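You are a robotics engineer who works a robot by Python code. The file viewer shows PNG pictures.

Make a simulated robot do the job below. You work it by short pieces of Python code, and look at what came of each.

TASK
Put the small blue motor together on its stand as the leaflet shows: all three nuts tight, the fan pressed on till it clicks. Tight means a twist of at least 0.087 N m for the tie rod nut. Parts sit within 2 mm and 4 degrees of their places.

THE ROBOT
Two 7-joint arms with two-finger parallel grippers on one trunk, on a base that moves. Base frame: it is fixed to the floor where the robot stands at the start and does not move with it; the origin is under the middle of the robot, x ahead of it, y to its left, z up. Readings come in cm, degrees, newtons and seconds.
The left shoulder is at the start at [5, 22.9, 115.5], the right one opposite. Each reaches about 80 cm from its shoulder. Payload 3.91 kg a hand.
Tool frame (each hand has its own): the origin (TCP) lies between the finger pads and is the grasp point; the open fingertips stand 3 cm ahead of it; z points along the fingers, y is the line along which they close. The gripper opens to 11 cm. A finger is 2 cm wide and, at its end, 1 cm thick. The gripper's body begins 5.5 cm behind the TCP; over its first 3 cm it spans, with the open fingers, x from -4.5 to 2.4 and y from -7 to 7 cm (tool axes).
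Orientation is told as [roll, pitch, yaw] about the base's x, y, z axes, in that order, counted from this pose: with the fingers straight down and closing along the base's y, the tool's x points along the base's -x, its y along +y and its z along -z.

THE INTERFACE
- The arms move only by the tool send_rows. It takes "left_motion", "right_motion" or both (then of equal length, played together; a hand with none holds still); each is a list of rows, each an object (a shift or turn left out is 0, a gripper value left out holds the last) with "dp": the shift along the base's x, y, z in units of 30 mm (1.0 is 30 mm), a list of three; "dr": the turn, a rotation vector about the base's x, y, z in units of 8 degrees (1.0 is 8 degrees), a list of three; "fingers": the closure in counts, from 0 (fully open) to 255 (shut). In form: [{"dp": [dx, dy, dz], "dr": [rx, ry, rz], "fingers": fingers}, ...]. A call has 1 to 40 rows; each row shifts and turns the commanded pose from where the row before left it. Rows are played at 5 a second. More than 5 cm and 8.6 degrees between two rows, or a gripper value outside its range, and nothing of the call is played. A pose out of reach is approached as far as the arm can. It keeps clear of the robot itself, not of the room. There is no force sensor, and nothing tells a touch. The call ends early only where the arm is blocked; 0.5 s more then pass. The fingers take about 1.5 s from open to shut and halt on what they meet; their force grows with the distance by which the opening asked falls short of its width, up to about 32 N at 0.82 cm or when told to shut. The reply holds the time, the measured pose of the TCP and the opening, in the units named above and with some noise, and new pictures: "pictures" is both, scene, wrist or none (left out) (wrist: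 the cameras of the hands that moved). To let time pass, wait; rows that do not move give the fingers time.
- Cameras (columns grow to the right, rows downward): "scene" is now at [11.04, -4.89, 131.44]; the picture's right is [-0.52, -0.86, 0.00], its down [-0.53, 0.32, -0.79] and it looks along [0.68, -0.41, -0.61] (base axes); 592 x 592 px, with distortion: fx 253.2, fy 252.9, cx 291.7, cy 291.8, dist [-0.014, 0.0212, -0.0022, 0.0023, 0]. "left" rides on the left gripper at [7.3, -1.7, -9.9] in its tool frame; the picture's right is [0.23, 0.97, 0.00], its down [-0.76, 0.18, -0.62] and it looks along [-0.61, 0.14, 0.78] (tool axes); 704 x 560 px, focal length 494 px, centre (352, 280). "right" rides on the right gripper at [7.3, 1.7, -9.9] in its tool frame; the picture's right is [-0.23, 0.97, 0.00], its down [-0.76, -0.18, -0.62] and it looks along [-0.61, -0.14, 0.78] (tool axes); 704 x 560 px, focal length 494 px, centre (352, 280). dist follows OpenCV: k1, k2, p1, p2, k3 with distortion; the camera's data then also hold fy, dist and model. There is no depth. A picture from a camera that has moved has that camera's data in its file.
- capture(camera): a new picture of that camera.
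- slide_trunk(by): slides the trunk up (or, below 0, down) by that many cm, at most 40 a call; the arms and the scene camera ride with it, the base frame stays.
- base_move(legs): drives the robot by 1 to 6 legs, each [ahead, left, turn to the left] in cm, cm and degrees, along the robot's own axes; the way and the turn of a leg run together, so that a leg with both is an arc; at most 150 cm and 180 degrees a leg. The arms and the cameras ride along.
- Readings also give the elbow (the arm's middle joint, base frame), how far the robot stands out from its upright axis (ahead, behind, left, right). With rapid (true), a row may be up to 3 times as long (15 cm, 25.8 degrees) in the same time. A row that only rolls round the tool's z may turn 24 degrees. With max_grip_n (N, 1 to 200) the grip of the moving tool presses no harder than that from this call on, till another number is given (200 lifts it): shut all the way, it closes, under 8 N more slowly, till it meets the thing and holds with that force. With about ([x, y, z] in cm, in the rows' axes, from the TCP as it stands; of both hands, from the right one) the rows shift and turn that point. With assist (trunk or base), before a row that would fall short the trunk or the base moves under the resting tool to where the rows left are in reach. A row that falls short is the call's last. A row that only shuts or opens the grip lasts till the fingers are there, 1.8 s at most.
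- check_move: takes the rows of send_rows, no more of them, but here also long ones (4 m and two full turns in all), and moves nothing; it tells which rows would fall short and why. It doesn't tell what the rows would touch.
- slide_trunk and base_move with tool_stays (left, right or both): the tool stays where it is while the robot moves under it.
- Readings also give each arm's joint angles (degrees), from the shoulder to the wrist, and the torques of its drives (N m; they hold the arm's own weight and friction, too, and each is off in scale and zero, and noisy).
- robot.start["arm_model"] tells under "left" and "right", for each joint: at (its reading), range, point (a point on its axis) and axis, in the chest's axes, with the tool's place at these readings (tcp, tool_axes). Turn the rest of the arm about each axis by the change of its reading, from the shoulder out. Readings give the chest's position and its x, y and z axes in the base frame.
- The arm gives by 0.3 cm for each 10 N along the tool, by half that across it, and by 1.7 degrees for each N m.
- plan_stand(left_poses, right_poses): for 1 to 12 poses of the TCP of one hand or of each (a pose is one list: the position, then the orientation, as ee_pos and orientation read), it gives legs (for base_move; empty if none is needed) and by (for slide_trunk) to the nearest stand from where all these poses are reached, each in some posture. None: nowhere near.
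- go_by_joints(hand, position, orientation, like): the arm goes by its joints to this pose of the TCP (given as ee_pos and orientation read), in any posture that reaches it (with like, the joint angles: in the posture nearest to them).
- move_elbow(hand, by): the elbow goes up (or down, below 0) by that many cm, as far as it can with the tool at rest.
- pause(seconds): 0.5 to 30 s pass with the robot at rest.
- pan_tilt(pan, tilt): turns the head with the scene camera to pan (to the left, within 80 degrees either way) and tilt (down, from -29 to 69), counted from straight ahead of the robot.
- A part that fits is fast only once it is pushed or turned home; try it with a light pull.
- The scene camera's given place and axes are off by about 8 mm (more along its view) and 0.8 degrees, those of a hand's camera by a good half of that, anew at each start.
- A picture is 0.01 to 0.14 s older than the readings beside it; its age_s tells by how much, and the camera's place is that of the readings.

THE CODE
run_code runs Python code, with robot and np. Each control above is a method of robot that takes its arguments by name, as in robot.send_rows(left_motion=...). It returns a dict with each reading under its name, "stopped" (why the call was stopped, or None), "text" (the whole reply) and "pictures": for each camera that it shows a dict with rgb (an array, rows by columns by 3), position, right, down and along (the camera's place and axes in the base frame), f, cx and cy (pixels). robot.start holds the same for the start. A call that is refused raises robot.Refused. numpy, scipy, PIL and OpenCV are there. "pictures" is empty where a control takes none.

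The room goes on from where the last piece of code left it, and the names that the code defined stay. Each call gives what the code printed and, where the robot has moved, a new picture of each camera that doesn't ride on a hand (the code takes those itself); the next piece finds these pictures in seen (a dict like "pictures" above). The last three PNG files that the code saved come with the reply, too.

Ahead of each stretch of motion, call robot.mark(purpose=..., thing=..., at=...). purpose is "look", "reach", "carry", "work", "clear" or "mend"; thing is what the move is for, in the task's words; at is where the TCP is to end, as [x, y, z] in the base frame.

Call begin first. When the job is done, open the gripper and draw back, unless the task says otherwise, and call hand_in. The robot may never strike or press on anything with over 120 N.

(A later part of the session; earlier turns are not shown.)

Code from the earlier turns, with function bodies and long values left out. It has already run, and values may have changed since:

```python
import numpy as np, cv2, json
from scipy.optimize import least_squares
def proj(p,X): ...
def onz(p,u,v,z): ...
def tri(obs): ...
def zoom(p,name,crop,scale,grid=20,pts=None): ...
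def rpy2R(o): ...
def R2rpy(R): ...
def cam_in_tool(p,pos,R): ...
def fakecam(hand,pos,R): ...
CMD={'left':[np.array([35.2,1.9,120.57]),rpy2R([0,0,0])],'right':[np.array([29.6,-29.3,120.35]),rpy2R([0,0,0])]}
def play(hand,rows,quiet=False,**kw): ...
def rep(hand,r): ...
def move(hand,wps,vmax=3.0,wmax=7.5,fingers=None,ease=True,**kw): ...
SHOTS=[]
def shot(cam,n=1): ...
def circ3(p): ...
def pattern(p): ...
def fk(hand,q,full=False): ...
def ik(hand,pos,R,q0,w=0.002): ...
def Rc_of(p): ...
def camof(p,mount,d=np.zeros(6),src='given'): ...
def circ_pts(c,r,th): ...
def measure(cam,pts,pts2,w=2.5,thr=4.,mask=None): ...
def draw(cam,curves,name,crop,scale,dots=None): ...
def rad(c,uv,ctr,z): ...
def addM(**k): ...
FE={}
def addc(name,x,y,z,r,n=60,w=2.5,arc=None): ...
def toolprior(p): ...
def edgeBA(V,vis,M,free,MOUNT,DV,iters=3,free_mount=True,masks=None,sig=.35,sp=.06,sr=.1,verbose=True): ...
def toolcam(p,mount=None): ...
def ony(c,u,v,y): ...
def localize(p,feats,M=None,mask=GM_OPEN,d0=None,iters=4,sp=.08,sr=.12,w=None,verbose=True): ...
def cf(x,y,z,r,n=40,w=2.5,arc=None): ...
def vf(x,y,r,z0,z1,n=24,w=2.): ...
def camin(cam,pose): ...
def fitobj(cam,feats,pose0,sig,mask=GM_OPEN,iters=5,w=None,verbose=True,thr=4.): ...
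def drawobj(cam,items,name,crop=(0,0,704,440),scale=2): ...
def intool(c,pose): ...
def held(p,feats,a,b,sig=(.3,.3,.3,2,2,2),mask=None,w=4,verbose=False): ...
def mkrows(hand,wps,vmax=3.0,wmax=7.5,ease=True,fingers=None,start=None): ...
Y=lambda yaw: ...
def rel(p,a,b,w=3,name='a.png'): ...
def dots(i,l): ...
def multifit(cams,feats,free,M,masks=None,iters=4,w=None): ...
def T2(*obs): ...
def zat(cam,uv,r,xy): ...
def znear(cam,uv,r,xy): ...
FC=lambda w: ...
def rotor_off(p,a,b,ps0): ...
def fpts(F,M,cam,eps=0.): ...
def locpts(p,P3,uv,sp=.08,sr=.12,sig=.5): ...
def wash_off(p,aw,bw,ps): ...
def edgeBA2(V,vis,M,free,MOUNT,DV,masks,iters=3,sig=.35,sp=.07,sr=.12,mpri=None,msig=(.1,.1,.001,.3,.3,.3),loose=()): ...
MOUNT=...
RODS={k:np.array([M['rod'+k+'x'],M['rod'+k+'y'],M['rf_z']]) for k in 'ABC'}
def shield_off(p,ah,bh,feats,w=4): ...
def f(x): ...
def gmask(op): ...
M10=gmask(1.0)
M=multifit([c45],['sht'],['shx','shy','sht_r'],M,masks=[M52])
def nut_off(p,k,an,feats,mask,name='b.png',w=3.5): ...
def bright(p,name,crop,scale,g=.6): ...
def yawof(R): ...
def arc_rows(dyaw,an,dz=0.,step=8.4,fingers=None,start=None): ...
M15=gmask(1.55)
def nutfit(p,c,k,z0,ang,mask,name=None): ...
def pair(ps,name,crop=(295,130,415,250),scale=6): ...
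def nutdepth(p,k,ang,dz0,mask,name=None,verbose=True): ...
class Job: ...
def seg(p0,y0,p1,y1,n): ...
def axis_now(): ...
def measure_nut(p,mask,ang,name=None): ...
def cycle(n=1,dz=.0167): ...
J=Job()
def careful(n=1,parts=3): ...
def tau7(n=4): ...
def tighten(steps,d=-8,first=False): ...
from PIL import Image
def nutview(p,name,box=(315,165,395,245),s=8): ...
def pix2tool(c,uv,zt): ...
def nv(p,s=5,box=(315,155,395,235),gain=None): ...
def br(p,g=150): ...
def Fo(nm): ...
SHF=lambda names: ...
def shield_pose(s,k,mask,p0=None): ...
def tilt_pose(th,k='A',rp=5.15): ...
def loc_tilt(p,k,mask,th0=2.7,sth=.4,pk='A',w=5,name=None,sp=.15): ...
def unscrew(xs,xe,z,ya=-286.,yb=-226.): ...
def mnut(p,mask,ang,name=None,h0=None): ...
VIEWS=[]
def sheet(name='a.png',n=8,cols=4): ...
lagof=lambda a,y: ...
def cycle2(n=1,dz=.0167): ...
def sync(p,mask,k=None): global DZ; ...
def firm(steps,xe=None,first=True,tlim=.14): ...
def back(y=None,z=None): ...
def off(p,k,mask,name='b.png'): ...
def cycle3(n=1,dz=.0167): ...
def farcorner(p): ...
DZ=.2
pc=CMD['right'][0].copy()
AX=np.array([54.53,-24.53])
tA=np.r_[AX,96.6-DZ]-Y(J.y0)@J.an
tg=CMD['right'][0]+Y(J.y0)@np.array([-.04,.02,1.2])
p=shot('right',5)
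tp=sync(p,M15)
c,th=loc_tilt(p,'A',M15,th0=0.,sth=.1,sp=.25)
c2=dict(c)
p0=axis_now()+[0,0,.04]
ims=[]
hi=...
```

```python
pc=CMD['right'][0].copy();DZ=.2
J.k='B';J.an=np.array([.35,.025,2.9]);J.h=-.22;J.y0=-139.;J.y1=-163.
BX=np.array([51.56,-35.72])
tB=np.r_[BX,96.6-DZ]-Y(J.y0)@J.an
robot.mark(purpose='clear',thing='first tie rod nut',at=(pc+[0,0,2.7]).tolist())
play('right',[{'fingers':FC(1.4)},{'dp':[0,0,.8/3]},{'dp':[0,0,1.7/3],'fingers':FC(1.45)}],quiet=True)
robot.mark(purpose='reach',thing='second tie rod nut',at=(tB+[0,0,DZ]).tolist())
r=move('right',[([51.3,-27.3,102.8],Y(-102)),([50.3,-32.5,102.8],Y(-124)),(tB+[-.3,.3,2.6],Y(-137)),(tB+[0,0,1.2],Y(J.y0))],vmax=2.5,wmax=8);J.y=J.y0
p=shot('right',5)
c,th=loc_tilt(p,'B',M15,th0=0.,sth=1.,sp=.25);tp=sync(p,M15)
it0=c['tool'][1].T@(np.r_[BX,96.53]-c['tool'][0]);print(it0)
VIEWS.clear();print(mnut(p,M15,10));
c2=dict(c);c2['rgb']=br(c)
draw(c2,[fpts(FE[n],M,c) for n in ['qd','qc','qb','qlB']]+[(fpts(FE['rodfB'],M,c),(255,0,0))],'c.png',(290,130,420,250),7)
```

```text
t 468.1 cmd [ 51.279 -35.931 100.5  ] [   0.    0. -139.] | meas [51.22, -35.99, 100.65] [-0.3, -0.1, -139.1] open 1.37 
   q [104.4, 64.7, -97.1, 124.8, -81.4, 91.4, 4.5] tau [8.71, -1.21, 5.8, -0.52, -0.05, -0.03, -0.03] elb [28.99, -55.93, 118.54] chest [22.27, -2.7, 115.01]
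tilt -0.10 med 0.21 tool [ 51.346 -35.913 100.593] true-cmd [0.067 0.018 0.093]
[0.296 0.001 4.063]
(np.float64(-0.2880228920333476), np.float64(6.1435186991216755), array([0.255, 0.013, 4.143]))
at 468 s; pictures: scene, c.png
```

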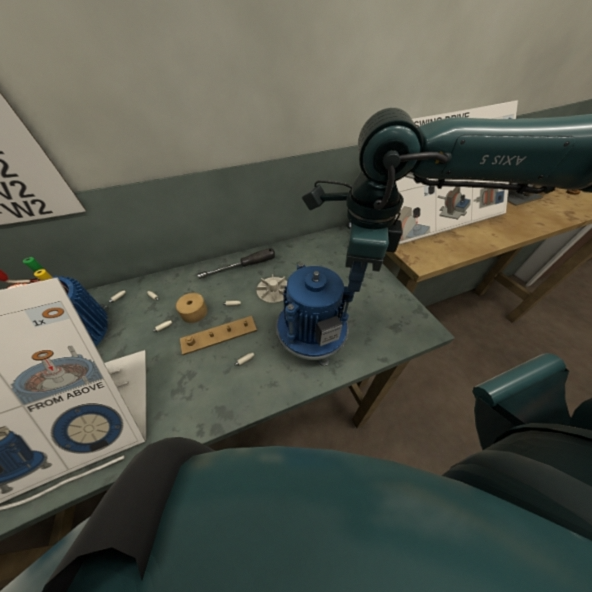

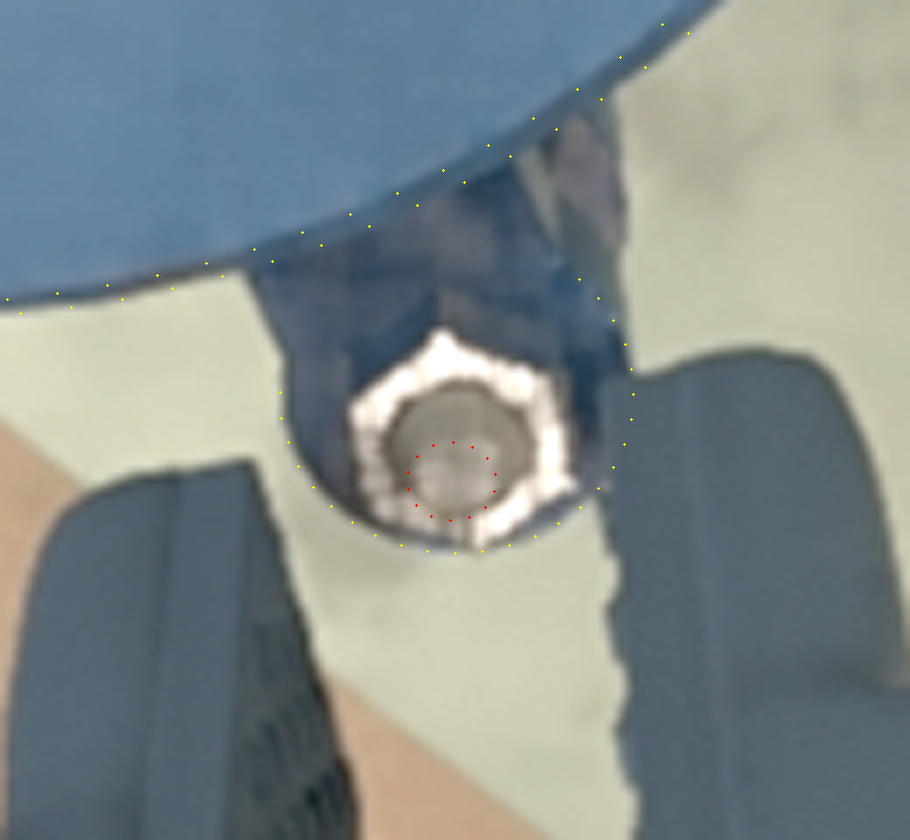

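```python
p0=axis_now();p1=p0+Y(J.y)@np.array([-.04,-.01,1.17])
robot.mark(purpose='work',thing='second tie rod nut',at=(p1+[0,0,.15]-Y(-155)@J.an).tolist())
r=play('right',seg(p0,J.y,p1,-143.5,3));J.y=-143.5
pb=shot('right',5);tp=sync(pb,M15);print(tp,mnut(pb,M15,6))
p1=axis_now()+[0,0,np.clip(99.48-tp[2],-.1,.1)]
hi=0
for i in range(4):
    r=play('right',([{'fingers':255}] if i==0 else [])+seg(axis_now(),J.y,p1,J.y-5,2),quiet=True);J.y-=5
    t=r['right_joint torques'];pe=shot('right',4);he,ae,ie=mnut(pe,M10,(J.y+90+3)%60)
    print(J.y,r['right_opening'],t,r['right_ee_pos'],'angle %.1f'%ae)
    if t[6]>.17: hi+=1
    if hi>=2 or r['right_opening']>1.0 or r['right_opening']<.85: break
sheet(n=len(VIEWS))
```

```text
t 469.0 cmd [ 51.227 -35.927  99.33 ] [   0.     0.  -143.5] | meas [51.2, -36.09, 99.43] [-0.2, -0.1, -143.9] open 1.37 
   q [102.9, 64.9, -97.9, 125.3, -83.1, 90.0, 9.5] tau [8.46, -1.19, 5.9, -0.89, -0.03, -0.06, 0.03] elb [29.07, -56.14, 118.39] chest [22.27, -2.7, 115.0]
[ 51.306 -35.89   99.4  ] (np.float64(-0.26929944684614), np.float64(6.5837017035508625), array([0.295, 0.065, 2.918]))
-148.5 0.93 [8.45, -1.22, 6.18, 0.24, 0.46, 0.05, 0.28] [51.21, -36.09, 99.44] angle 8.5
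-153.5 0.95 [8.82, -1.25, 5.96, 0.24, 0.56, 0.05, 0.24] [51.18, -36.07, 99.44] angle 9.8
at 471 s; pictures: scene, a.png
```

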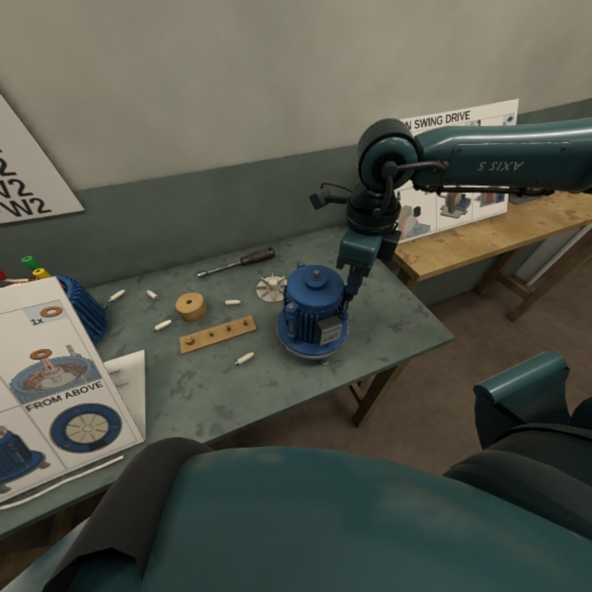

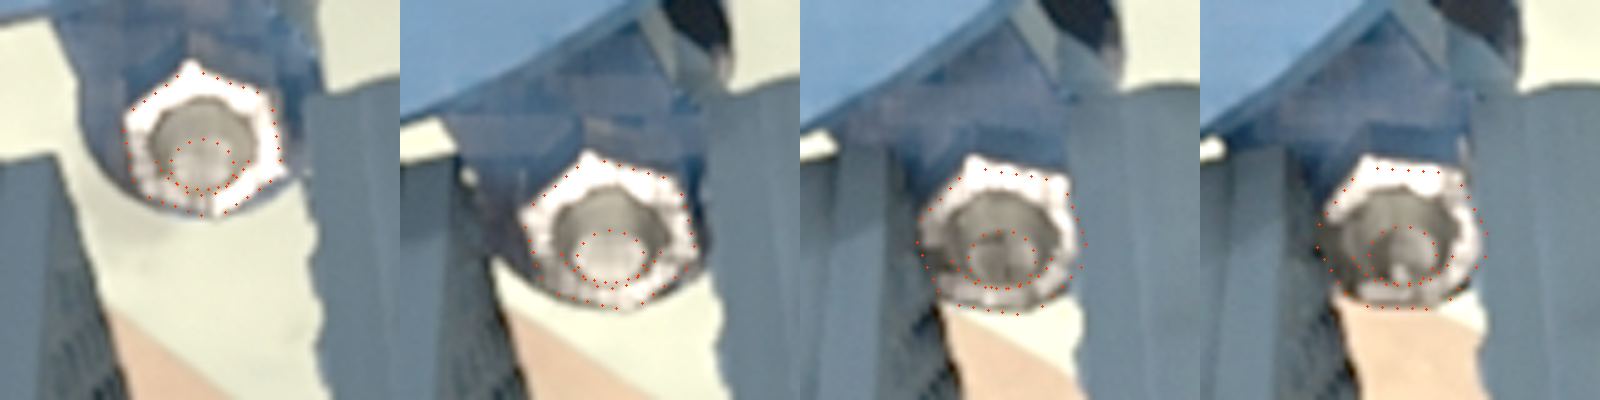

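```python
Image.fromarray(np.hstack([SHOTS[0]['rgb'],SHOTS[4]['rgb']])).save('a.png')
cands=[]
F0=np.array([M['fx'],M['fy'],81.])
for i,s in enumerate(SHOTS):
    if s['cam']!='right': continue
    c=camof(s,MOUNT,toolprior(s));X=F0-c['position']
    if X@c['along']<=0: continue
    uv=proj(c,F0)
    if 60<uv[0]<650 and 40<uv[1]<330 and abs(uv[0]-355)>90: cands.append((round(float(np.linalg.norm(X)),1),i,uv.round(0).tolist()))
print(sorted(cands)[:20])
```

```text
[(25.3, 15, [70.0, 141.0]), (25.9, 14, [77.0, 133.0]), (26.4, 16, [82.0, 132.0]), (26.4, 17, [81.0, 130.0]), (26.4, 18, [81.0, 130.0]), (32.7, 203, [510.0, 165.0]), (32.8, 207, [508.0, 164.0]), (33.1, 178, [506.0, 157.0]), (33.5, 202, [461.0, 205.0]), (33.5, 206, [461.0, 204.0]), (36.9, 24, [449.0, 306.0]), (37.7, 23, [446.0, 298.0]), (37.9, 216, [644.0, 196.0]), (38.3, 215, [621.0, 221.0]), (38.9, 214, [580.0, 257.0]), (39.4, 213, [539.0, 285.0]), (40.3, 212, [535.0, 274.0]), (40.7, 6, [549.0, 50.0]), (44.3, 27, [109.0, 136.0]), (45.4, 26, [155.0, 140.0])]
at 471 s; pictures: a.png
```

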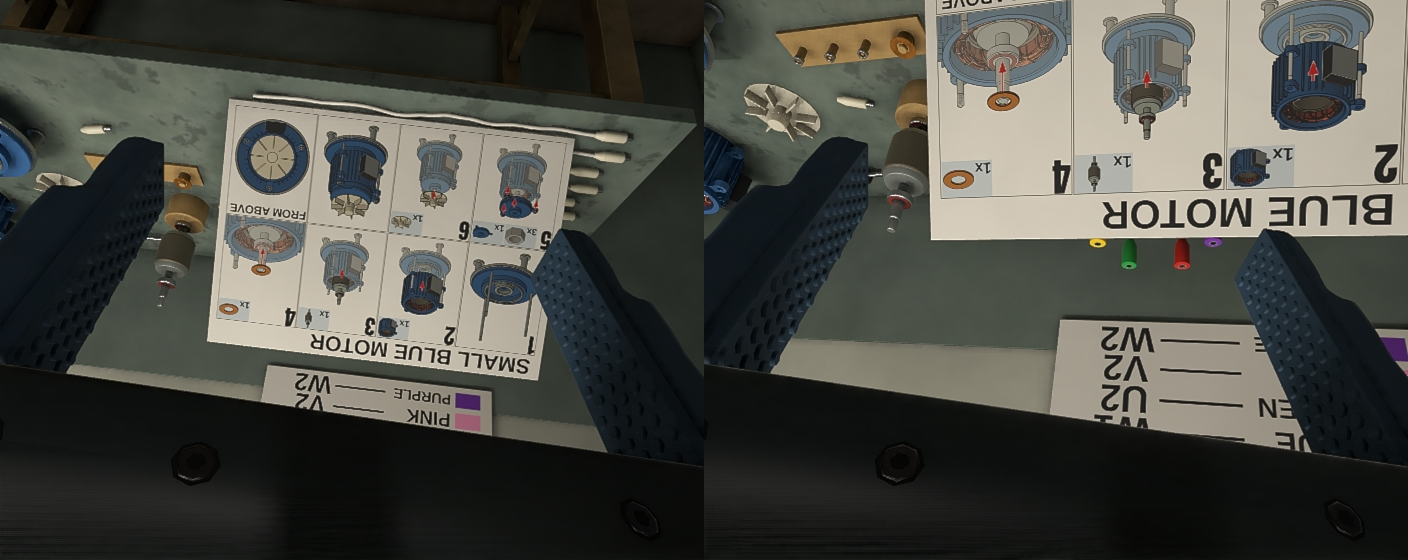

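```python
im=SHOTS[0]['rgb'][100:250,225:490][::-1,::-1]
Image.fromarray(cv2.resize(np.clip((im/170.)**.8*255,0,255).astype(np.uint8),None,fx=6,fy=6,interpolation=cv2.INTER_CUBIC)).save('a.png')
tiles=[];FV=[]
for i in (15,17,203,178,212,24):
    s=SHOTS[i];c=camof(s,MOUNT,toolprior(s));uv=proj(c,F0);d=np.linalg.norm(F0-c['position']);h=int(5.6*494/d*1.1)
    x0=int(uv[0]-h);y0=int(uv[1]-h);pad=cv2.copyMakeBorder(s['rgb'],200,200,200,200,cv2.BORDER_CONSTANT)
    tiles.append(cv2.resize(pad[y0+200:y0+200+2*h,x0+200:x0+200+2*h],(520,520),interpolation=cv2.INTER_CUBIC));FV.append((i,c,x0,y0,h))
Image.fromarray(np.vstack([np.hstack(tiles[:3]),np.hstack(tiles[3:])])).save('b.png')
print([(f[0],f[2:],f[1]['position']) for f in FV])
```

```text
[(15, (-49, 21, 120), array([ 78.264, -46.252, 101.452])), (17, (-33, 14, 115), array([ 78.355, -46.316, 102.698])), (203, (417, 72, 92), array([ 57.761, -25.919, 109.229])), (178, (414, 66, 91), array([ 57.75 , -25.988, 109.704])), (212, (459, 199, 75), array([ 50.633, -16.794, 110.655])), (24, (367, 224, 82), array([ 48.45 , -27.216, 107.94 ]))]
at 471 s; pictures: a.png, b.png
```

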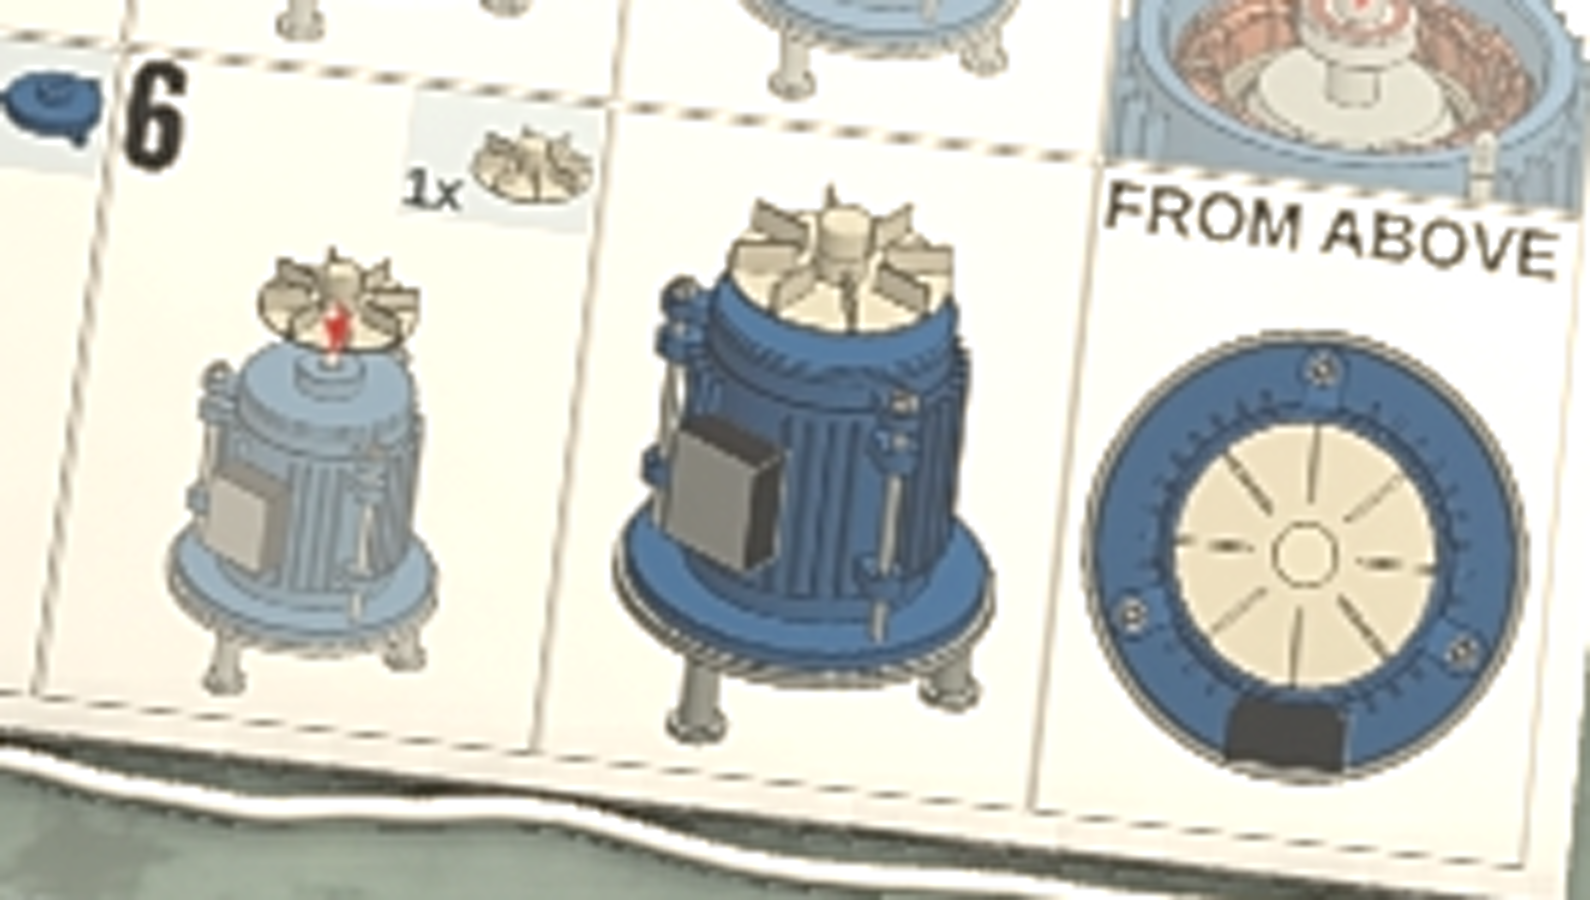

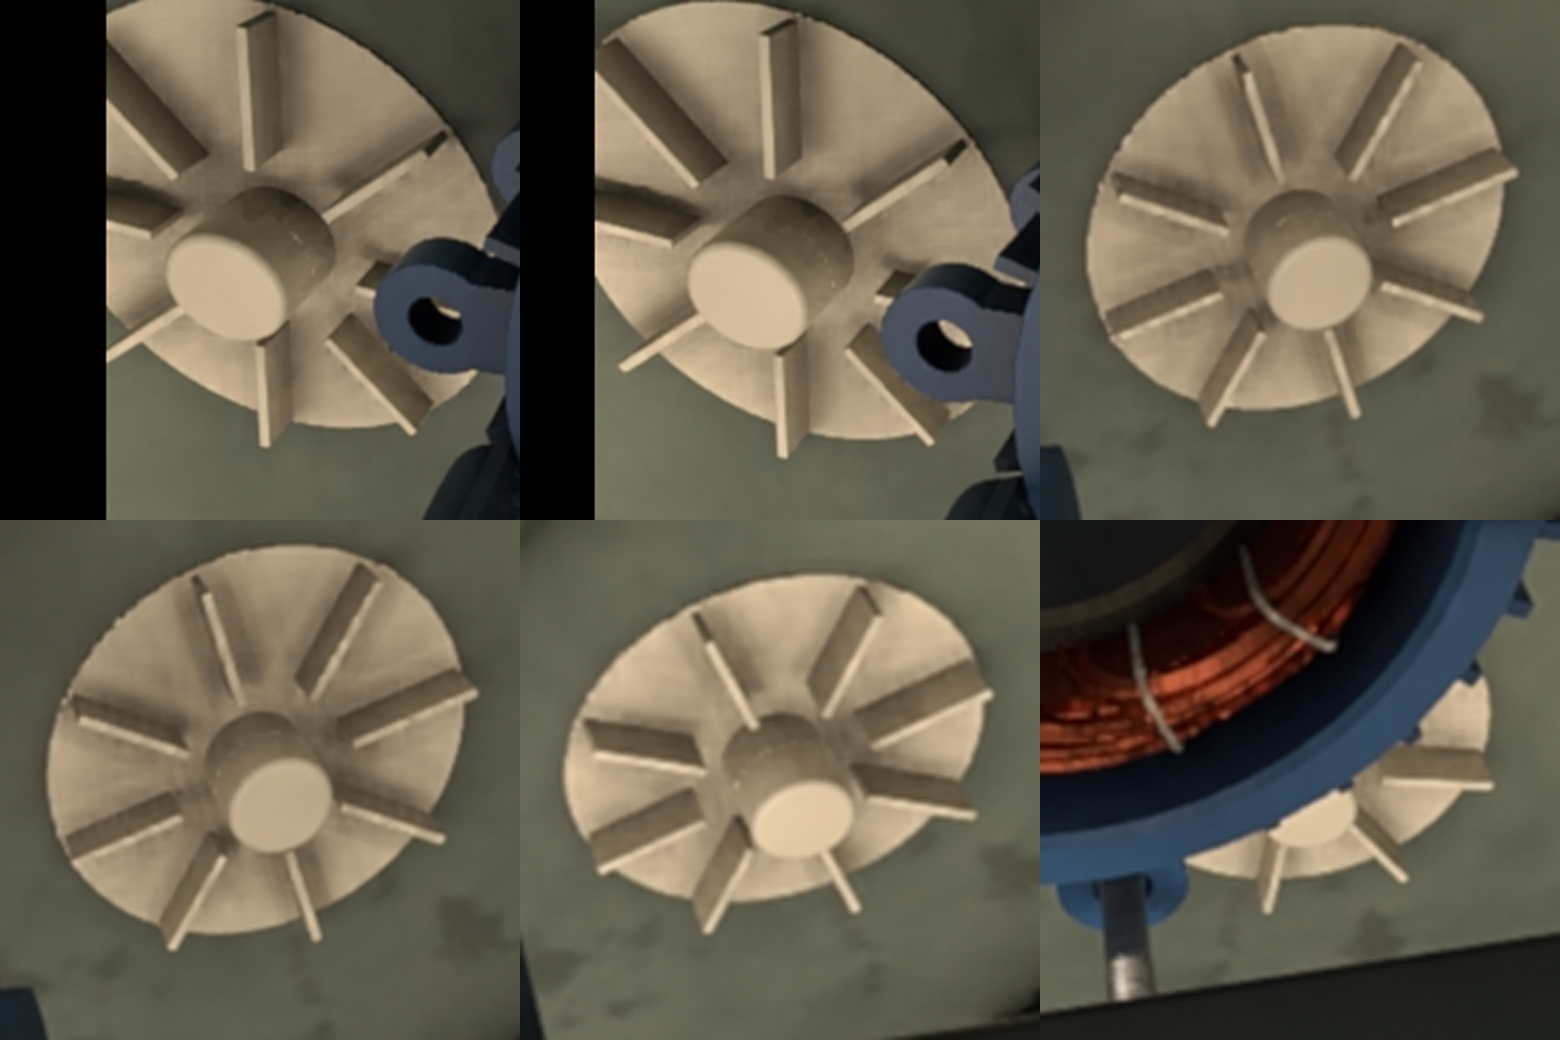

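```python
obs={0:[((243,25),'o'),((249,167),'i'),((428,150),'o'),((328,218),'i'),((263,343),'i'),((265,444),'o'),((413,433),'o'),((329,341),'i')],
 2:[((1418,62),'o'),((1353,178),'i'),((1516,172),'o'),((1395,223),'i'),((1480,318),'o'),((1382,287),'i'),((1357,415),'o'),((1212,425),'o'),((1262,333),'i'),((1116,337),'o'),((1222,295),'i'),((1118,197),'o'),((1228,232),'i'),((1243,70),'o'),((1279,180),'i')],
 4:[((880,613),'o'),((826,715),'i'),((992,692),'o'),((874,747),'i'),((975,815),'o'),((857,910),'o'),((708,932),'o'),((600,870),'o'),((702,817),'i'),((593,750),'o'),((706,771),'i'),((708,643),'o'),((756,727),'i')]}
FANF=[cf(0,0,0,1.057,24,1.6),cf(0,0,79.874-82.362,4.602,60,1.6)]
data=[]
for k,L in obs.items():
    i,c,x0,y0,h=FV[k]
    po=fitobj(c,FANF,[M['fx'],M['fy'],82.362,0,0,0],[.3,.3,.15,.01,.01,.01],mask=np.zeros((560,704),np.uint8),w=4)
    cc=camin(c,po)
    for (u,v),t in L: data.append((cc,np.array([x0+((u-520*(k%3))+.5)*2*h/520-.5,y0+((v-520*(k//3))+.5)*2*h/520-.5]),t))
def resb(x):
    out=[]
    for cc,uv,t in data:
        a=np.radians(x[3]+45*np.arange(8));rr=x[1] if t=='o' else x[2]
        q=proj(cc,np.c_[rr*np.cos(a),rr*np.sin(a),np.full(8,x[0])])-uv;out+=list(q[np.argmin(np.linalg.norm(q,axis=1))])
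    return np.array(out)
s=min((least_squares(resb,[-1.1,4.5,1.8,a0],loss='soft_l1') for a0 in range(0,45,9)),key=lambda s:s.cost);print(s.x,np.median(abs(resb(s.x))));BL=s.x
```

```text
fit n 58 med 0.171 pose [ 73.101 -32.182  82.242  -0.     -0.     -0.   ] sd [0.008 0.017 0.026 0.01  0.01  0.01 ]
fit n 82 med 0.127 pose [ 73.193 -32.233  81.998   0.     -0.     -0.   ] sd [0.02  0.009 0.036 0.01  0.01  0.01 ]
fit n 80 med 0.116 pose [ 73.13  -32.265  82.295   0.     -0.     -0.   ] sd [0.035 0.024 0.047 0.01  0.01  0.01 ]
[-1.247 -4.499  1.939 58.1  ] 0.4825721864779524
at 471 s; pictures: none, as the robot has not moved
```

```python
pc=CMD['right'][0].copy();yaw=-153.5
FT=np.array([-.047,.025,2.27]);DZ=.2
gF=np.array([73.12,-32.25,82.36])-Y(yaw)@FT-[0,0,DZ]
robot.mark(purpose='clear',thing='second tie rod nut',at=(pc+[0,0,2.7]).tolist())
play('right',[{'fingers':FC(1.4)},{'dp':[0,0,.8/3]},{'dp':[0,0,1.8/3],'fingers':FC(1.6)}],quiet=True)
robot.mark(purpose='reach',thing='fan',at=(gF+[0,0,DZ]).tolist())
r=move('right',[([55.5,-38,103],Y(yaw),FC(3.8)),([64,-36.5,102.5],None),([71.2,-33.2,97.5],None),(gF+[0,0,7],None),(gF+[0,0,2.5],None)],vmax=3.0,wmax=8.0)
p=shot('right',5);c=camof(p,MOUNT,toolprior(p))
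FANF=[cf(0,0,0,1.057,24,1.6),cf(0,0,79.874-82.362,4.602,90,1.6)]
pose=fitobj(c,FANF,[73.12,-32.25,82.36,0,0,0],[.3,.3,.3,.05,.05,.01],mask=gmask(r['right_opening']),w=5)
a,b=intool(c,pose);print(a)
def blades(ang,n=6):
    return np.array([[rr*np.cos(t),rr*np.sin(t),BL[0]] for t in np.radians(ang+45*np.arange(8)) for rr in np.linspace(1.94,4.5,n)])
cc=camin(c,pose);cc['rgb']=c['rgb']
draw(cc,[fpts(F,{},cc) for F in FANF]+[(blades(13.1),(255,0,0))],'a.png',(180,0,540,300),4)
```

```text
t 475.4 cmd [ 73.151 -32.207  86.93 ] [   0.     0.  -153.5] | meas [73.04, -32.26, 86.92] [-0.1, 0.0, -153.9] open 3.77 
   q [86.5, 25.4, -102.2, 68.1, -87.8, 76.1, 2.3] tau [14.98, -0.1, 5.66, -0.05, -0.1, -0.15, 0.04] elb [46.57, -44.18, 113.33] chest [22.29, -2.62, 115.41]
fit n 91 med 0.151 pose [ 73.143 -32.216  82.307   0.005  -0.012  -0.   ] sd [0.005 0.005 0.012 0.048 0.047 0.01 ]
[0.008 0.087 4.706]
at 475 s; pictures: scene, a.png
```

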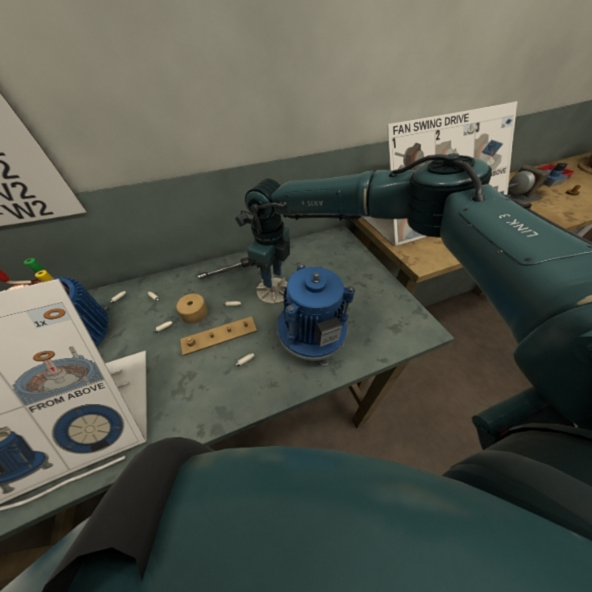

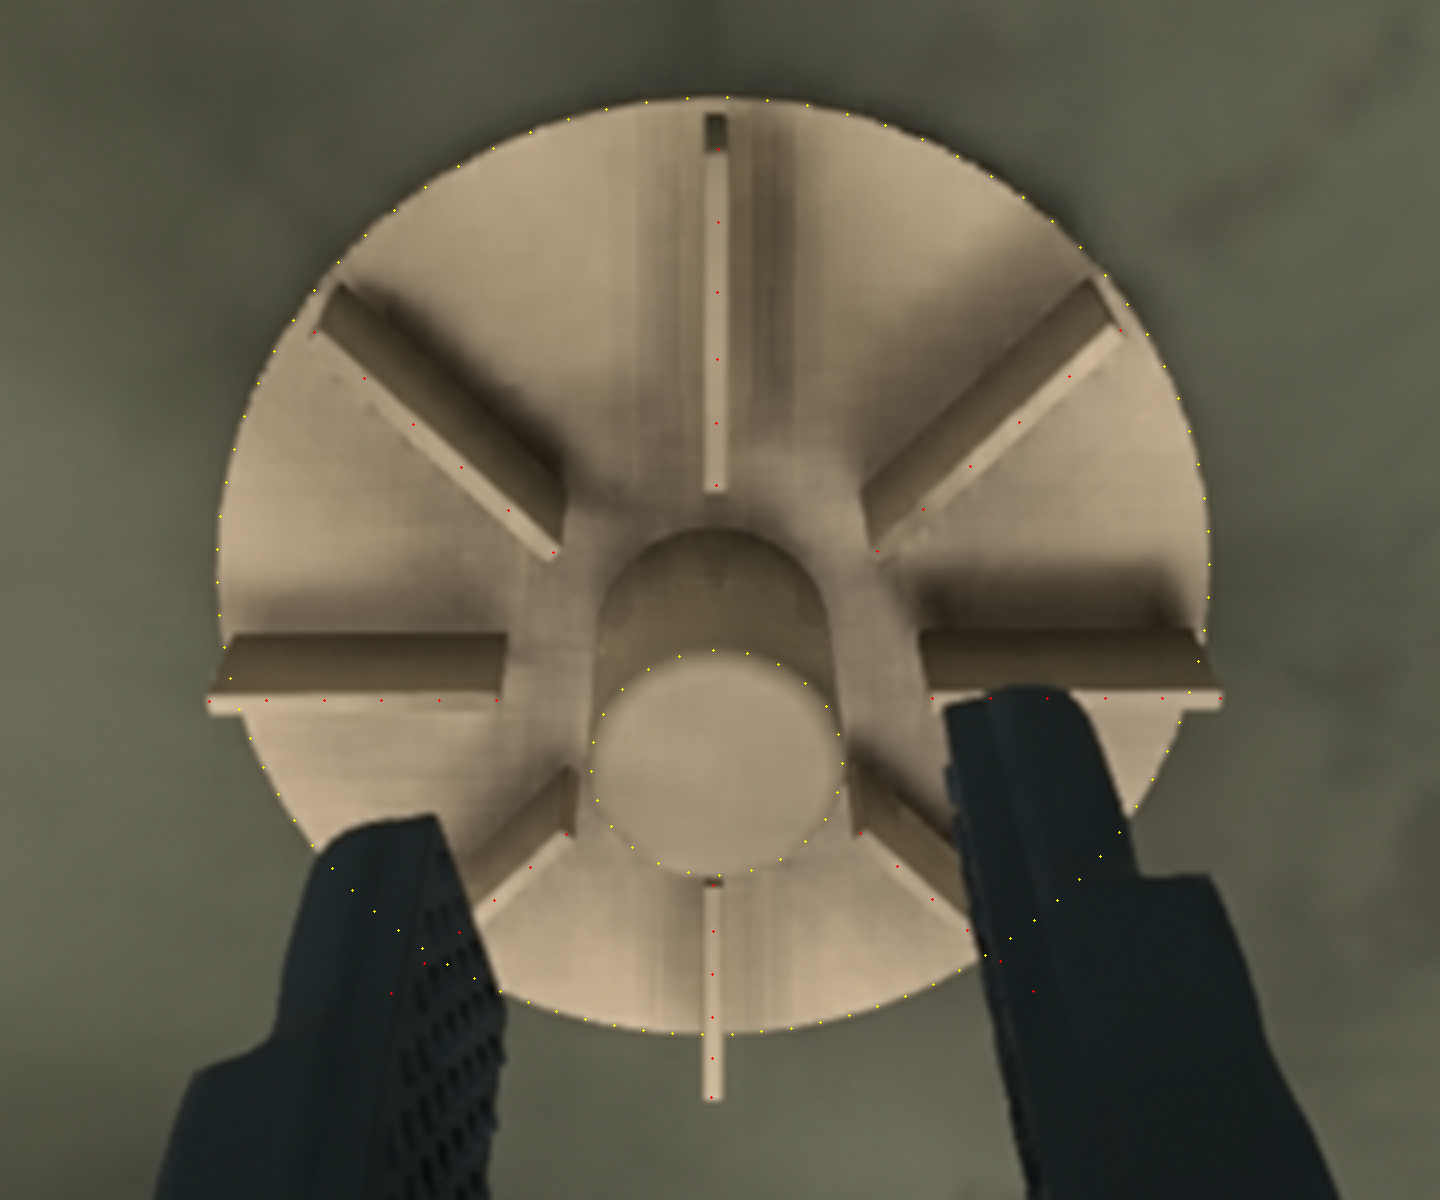

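```python
d=Y(yaw)@((a-FT)*[.7,.7,1]);tg=CMD['right'][0]+d
robot.mark(purpose='reach',thing='fan',at=(tg+[0,0,.1]).tolist())
r=move('right',[(tg,Y(yaw),FC(3.0))],vmax=1.0)
p=shot('right',4);c=camof(p,MOUNT,toolprior(p))
pose=fitobj(c,FANF,pose,[.3,.3,.3,.05,.05,.01],mask=gmask(r['right_opening']),w=5)
a,b=intool(c,pose);print(a)
```

```text
t 476.6 cmd [ 73.205 -32.228  84.494] [   0.     0.  -153.5] | meas [73.01, -32.43, 84.57] [-0.1, 0.0, -153.9] open 2.97 
   q [84.0, 24.3, -102.8, 65.7, -88.8, 73.8, 1.3] tau [15.01, 0.37, 5.64, 0.27, -0.08, -0.15, -0.01] elb [46.45, -43.85, 111.67] chest [22.28, -2.61, 115.41]
fit n 85 med 0.157 pose [ 73.062 -32.245  82.292   0.012  -0.031  -0.   ] sd [0.005 0.004 0.011 0.048 0.047 0.01 ]
[-0.073 -0.037  2.277]
at 477 s; pictures: scene
```

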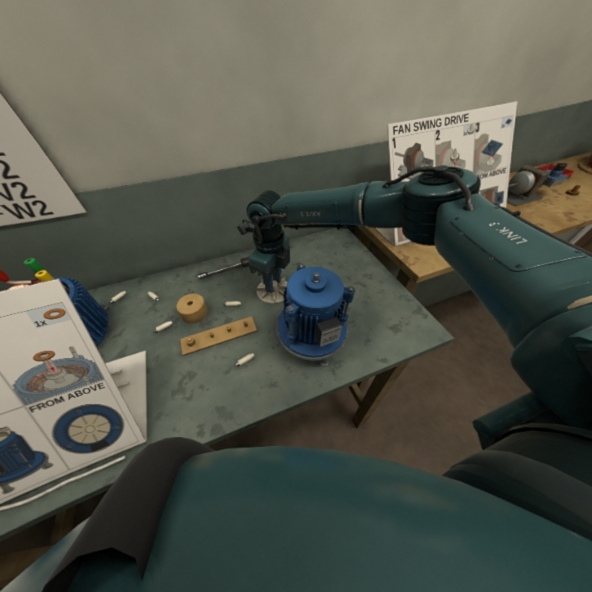

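```python
r=play('right',[{'fingers':255}])
assert 1.8<r['right_opening']<2.4
yF=yaw+17.1;SHX=np.array([M['shx'],M['shy'],M['sht_z']]);HH=2.66
aF=np.array([-.06,.025,2.28])
ovF=SHX+[0,0,HH+1.0]-Y(yF)@aF-[0,0,.15]
robot.mark(purpose='carry',thing='fan',at=(ovF-[0,0,1.0]).tolist())
pc=CMD['right'][0].copy()
r=move('right',[(pc+[0,0,4],Y(yaw)),([72.5,-32.2,100],Y(yaw+4)),([68,-31.9,105.6],Y(yaw+9)),([59,-31.1,106.6],Y(yF-1)),(ovF,Y(yF))],vmax=2.8,wmax=8.0,ease=2)
p=shot('right',5);Image.fromarray(br(p)).save('c.png')
bF=Y(yaw).T@np.eye(3)
aF,bF,poseF,c=held(p,FANF,aF,bF,sig=(.2,.2,.2,2,2,.01),mask=gmask(r['right_opening']),w=3,verbose=True);print(aF,poseF)
```

```text
t 477.1 cmd [ 73.205 -32.228  84.494] [   0.     0.  -153.5] | meas [73.01, -32.42, 84.56] [-0.1, 0.0, -153.8] open 2.0 
   q [84.0, 24.4, -102.8, 65.8, -88.8, 73.8, 1.3] tau [14.99, 0.24, 5.8, -0.25, -0.02, -0.04, 0.01] elb [46.45, -43.85, 111.67] chest [22.29, -2.62, 115.41]
t 480.6 cmd [ 55.661 -30.772 105.54 ] [   0.     0.  -136.4] | meas [55.68, -30.87, 105.7] [0.0, 0.1, -136.7] open 2.02 
   q [108.2, 50.3, -93.6, 115.9, -75.0, 94.3, 8.0] tau [10.63, -1.37, 6.26, -1.49, 0.05, 0.06, 0.03] elb [35.42, -53.0, 121.89] chest [22.33, -2.57, 115.33]
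fit n 75 med 0.247 pose [ 55.654 -30.738 103.43   -0.059   0.338  16.863] sd [0.008 0.009 0.013 0.177 0.156 0.01 ]
[-0.015  0.031  2.249] [ 55.654 -30.738 103.43   -0.059   0.338  16.863]
at 481 s; pictures: scene, c.png
```

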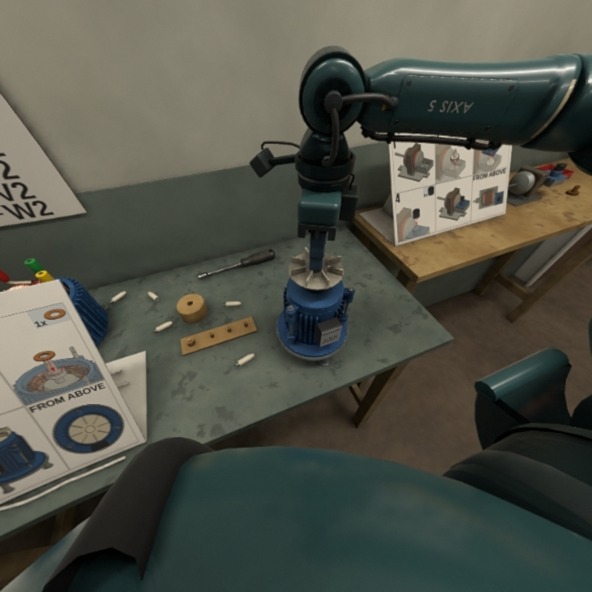

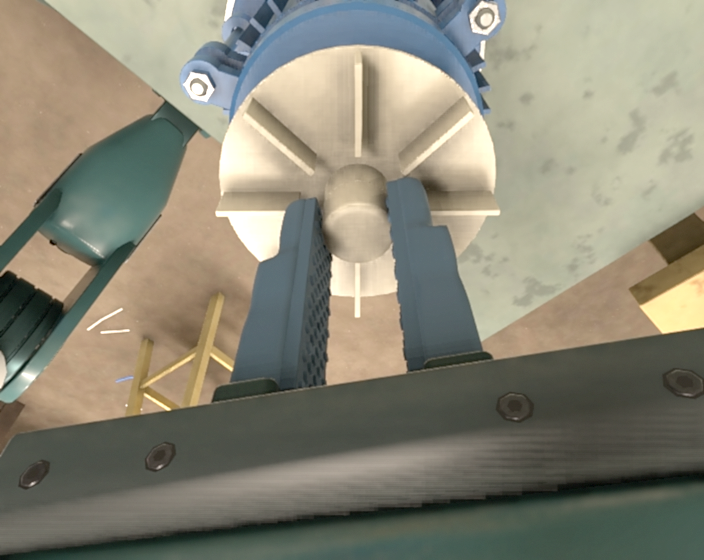

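```python
import io,contextlib
def fanmask(c,poseF,op):
    cc=camin(c,poseF);t=np.linspace(0,2*np.pi,60)
    P=np.vstack([np.c_[4.68*np.cos(t),4.68*np.sin(t),np.full(60,z)] for z in (-2.66,-1.25)])
    m=np.zeros((560,704),np.uint8);cv2.fillConvexPoly(m,cv2.convexHull(proj(cc,P).round().astype(np.int32)),1)
    return ((cv2.dilate(m,np.ones((3,3),np.uint8))>0)|(gmask(op)>0)).astype(gmask(op).dtype)
def fan_off(p,name='b.png',w=4):
    global aF,bF
    aF,bF,poseF,c0=held(p,FANF,aF,bF,sig=(.2,.2,.2,2,2,.01),mask=gmask(2.0),w=3)
    mk=fanmask(c0,poseF,2.0);fe=['qd','qc','qlA','qlC']
    c=localize(p,fe,mask=mk,w=w,iters=6,sp=.2)
    tp,tR=c['tool'];bot=tp+tR@(aF+bF@[0,0,-HH]);ax=tR@bF[:,2]
    print('fan in tool',aF,'| bottom - shaft top',bot-SHX,'tilt',np.degrees(ax[:2]).round(2))
    c2=dict(c);c2['rgb']=br(c)
    draw(c2,[fpts(FE[n],M,c) for n in fe],name,(160,0,540,200),4)
    return bot-SHX,c
# shaft tip from recent pictures
for i in range(len(SHOTS)-45,len(SHOTS)-3):
    s=SHOTS[i]
    if s['cam']!='right' or abs(s['cmd'][0][2]-100)>2: continue
    k=min('ABC',key=lambda k:np.linalg.norm(RODS[k][:2]-s['cmd'][0][:2]))
    c=camof(s,MOUNT,toolprior(s));uv=proj(c,SHX)
    if not 14<uv[1]<200: continue
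    with contextlib.redirect_stdout(io.StringIO()): c,th=loc_tilt(s,k,M15,th0=0.,sth=.02,sp=.3)
    try:
        po=fitobj(c,[cf(0,0,0,.374,24,1.6)],[*SHX,0,0,0],[.2,.2,.05,.01,.01,.01],mask=M15,w=3,verbose=False,thr=2.)
        print(i,k,R2rpy(s['cmd'][1])[2].round(),uv.round(),(po[:3]-SHX).round(3))
    except Exception as e: print(i,e)
o,c=fan_off(p)
```

```text
202 C -25.0 [208.  19.] [-0.006 -0.007 -0.011]
203 C -45.0 [119.  92.] [ 0.043 -0.02   0.009]
206 C -25.0 [207.  15.] [-0.001 -0.005 -0.009]
207 C -45.0 [119.  90.] [ 0.029 -0.01   0.001]
219 B -143.0 [199.  33.] [-0.011  0.005  0.003]
220 B -148.0 [174.  44.] [-0.01  -0.002  0.005]
221 B -154.0 [156.  59.] [ 0.017 -0.036 -0.003]
loc n 70 med 0.609 tool [ 55.556 -30.78  105.759] [   0.054   -0.024 -136.63 ] true-cmd [-0.106 -0.008  0.219]
fan in tool [-0.014  0.03   2.251] | bottom - shaft top [-0.085  0.014  1.099] tilt [0.35 0.08]
at 481 s; pictures: b.png
```

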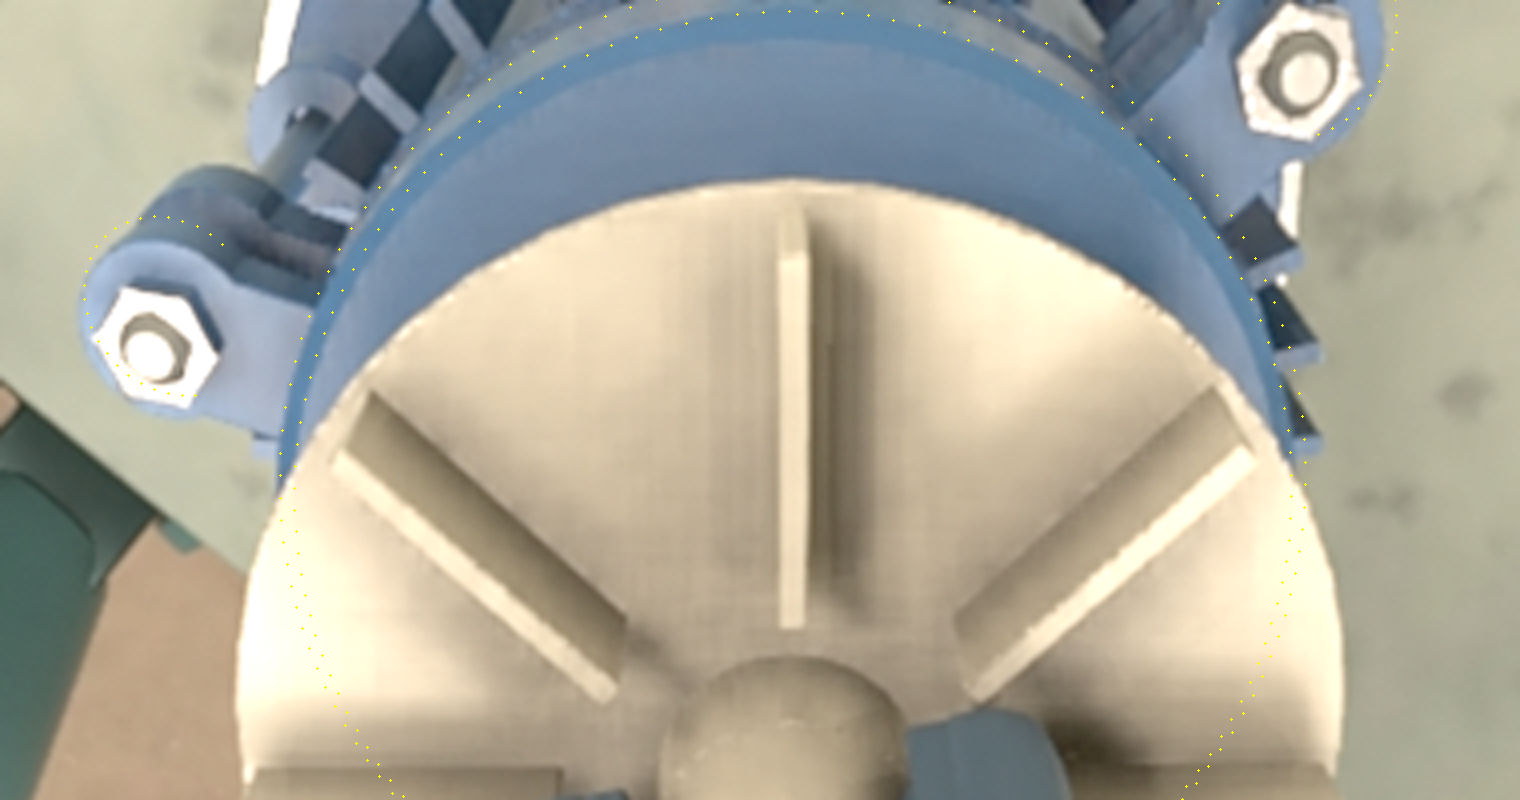

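```python
FE['rtA']=cf(54.53,-24.53,96.752,.203,14,1.5);FE['rtC']=cf(61.82,-32.46,96.752,.203,14,1.5)
def fan_off(p,name='b.png'):
    global aF,bF
    aF,bF,poseF,c0=held(p,FANF,aF,bF,sig=(.2,.2,.2,2,2,.01),mask=gmask(2.0),w=3)
    mk=fanmask(c0,poseF,2.0);fe=['qd','qc','qlA','qlC','rtA','rtC'];pri=toolprior(p);best=None
    R=p['cmd'][1]
    for sx in (-.15,0,.15,.3):
        d0=pri.copy();d0[:3]+=R@[sx,0,0]
        c=localize(p,fe,mask=mk,w=2.,iters=5,sp=.2,d0=d0,verbose=False)
        sc=0
        for nm in fe:
            q,n,ok=measure(c,fpts(FE[nm],M,c),fpts(FE[nm],M,c,.01),1.6,mask=mk)
            if ok.any(): sc+=(abs(((np.atleast_2d(proj(c,fpts(FE[nm],M,c)[ok]))-q[ok])*n[ok]).sum(1))<.5).sum()
        if best is None or sc>best[0]: best=(sc,c)
    sc,c=best
    tp,tR=c['tool'];bot=tp+tR@(aF+bF@[0,0,-HH]);ax=tR@bF[:,2]
    print('inliers',sc,'tool',tp,'fan in tool',aF,'| bottom - shaft top',bot-SHX,'tilt',np.degrees(ax[:2]).round(2))
    c2=dict(c);c2['rgb']=br(c)
    draw(c2,[fpts(FE[n],M,c) for n in fe[:4]]+[(fpts(FE[n],M,c),(255,0,0)) for n in fe[4:]],name,(160,0,540,200),4)
    return bot-SHX,c
o,c=fan_off(p)
```

```text
inliers 95 tool [ 55.772 -30.733 105.726] fan in tool [-0.014  0.03   2.251] | bottom - shaft top [0.133 0.059 1.065] tilt [0.34 0.11]
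at 481 s; pictures: b.png
```

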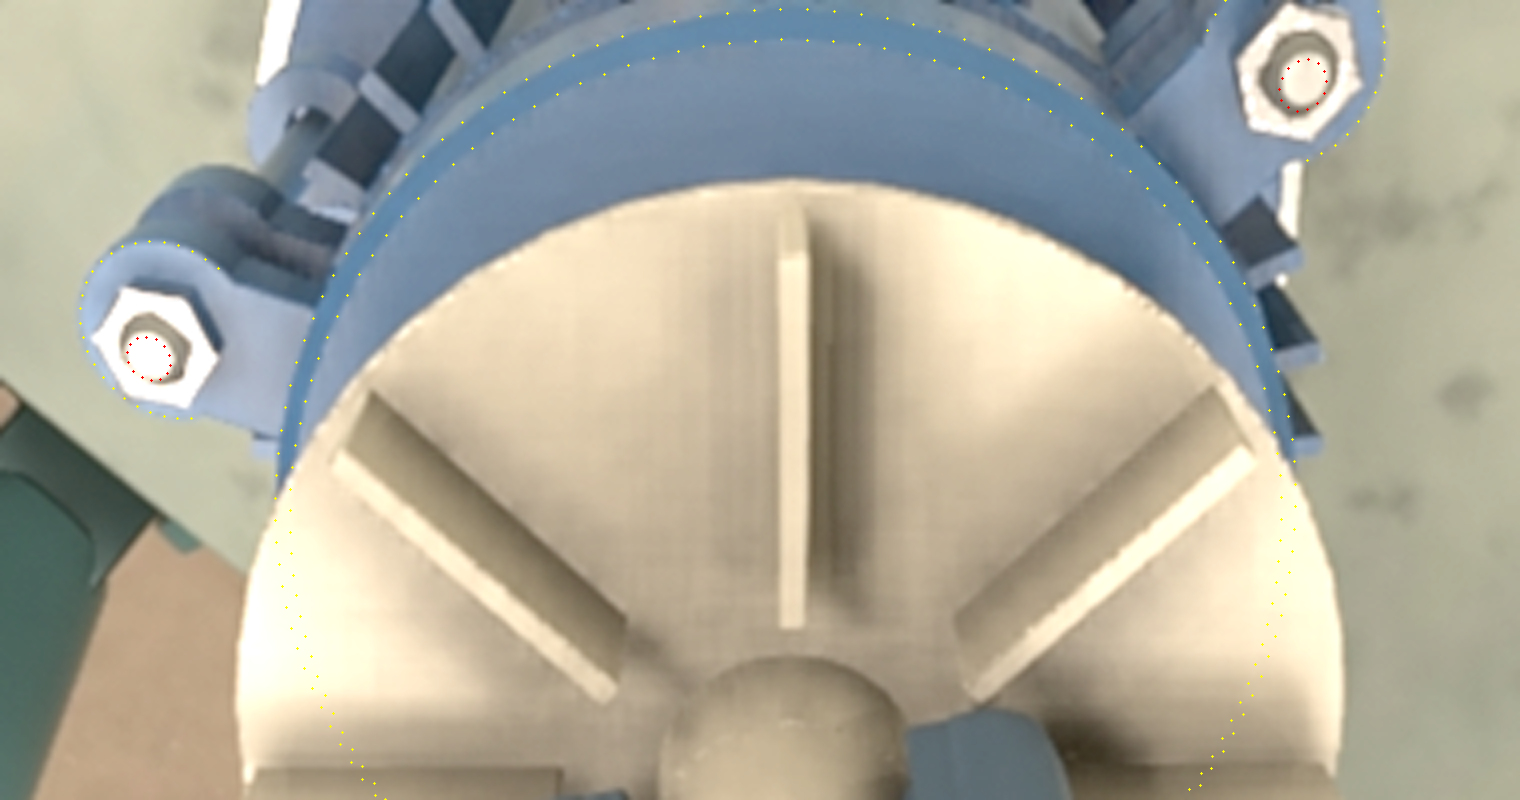

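```python
tg=CMD['right'][0]+[-.11,-.05,-.9]
robot.mark(purpose='carry',thing='fan',at=(tg+[0,0,.2]).tolist())
r=move('right',[(tg,None)],vmax=.35,ease=False)
p=shot('right',5);o,c=fan_off(p)
```

```text
t 481.5 cmd [ 55.551 -30.822 104.64 ] [   0.     0.  -136.4] | meas [55.35, -30.85, 104.86] [0.0, 0.1, -136.7] open 2.02 
   q [107.2, 50.7, -94.0, 116.7, -76.1, 93.4, 8.3] tau [10.25, -1.13, 6.09, -1.01, -0.06, -0.1, 0.03] elb [35.41, -52.91, 121.74] chest [22.33, -2.57, 115.33]
inliers 94 tool [ 55.618 -30.726 104.845] fan in tool [-0.015  0.031  2.25 ] | bottom - shaft top [-0.026  0.067  0.186] tilt [0.39 0.06]
at 482 s; pictures: scene, b.png
```

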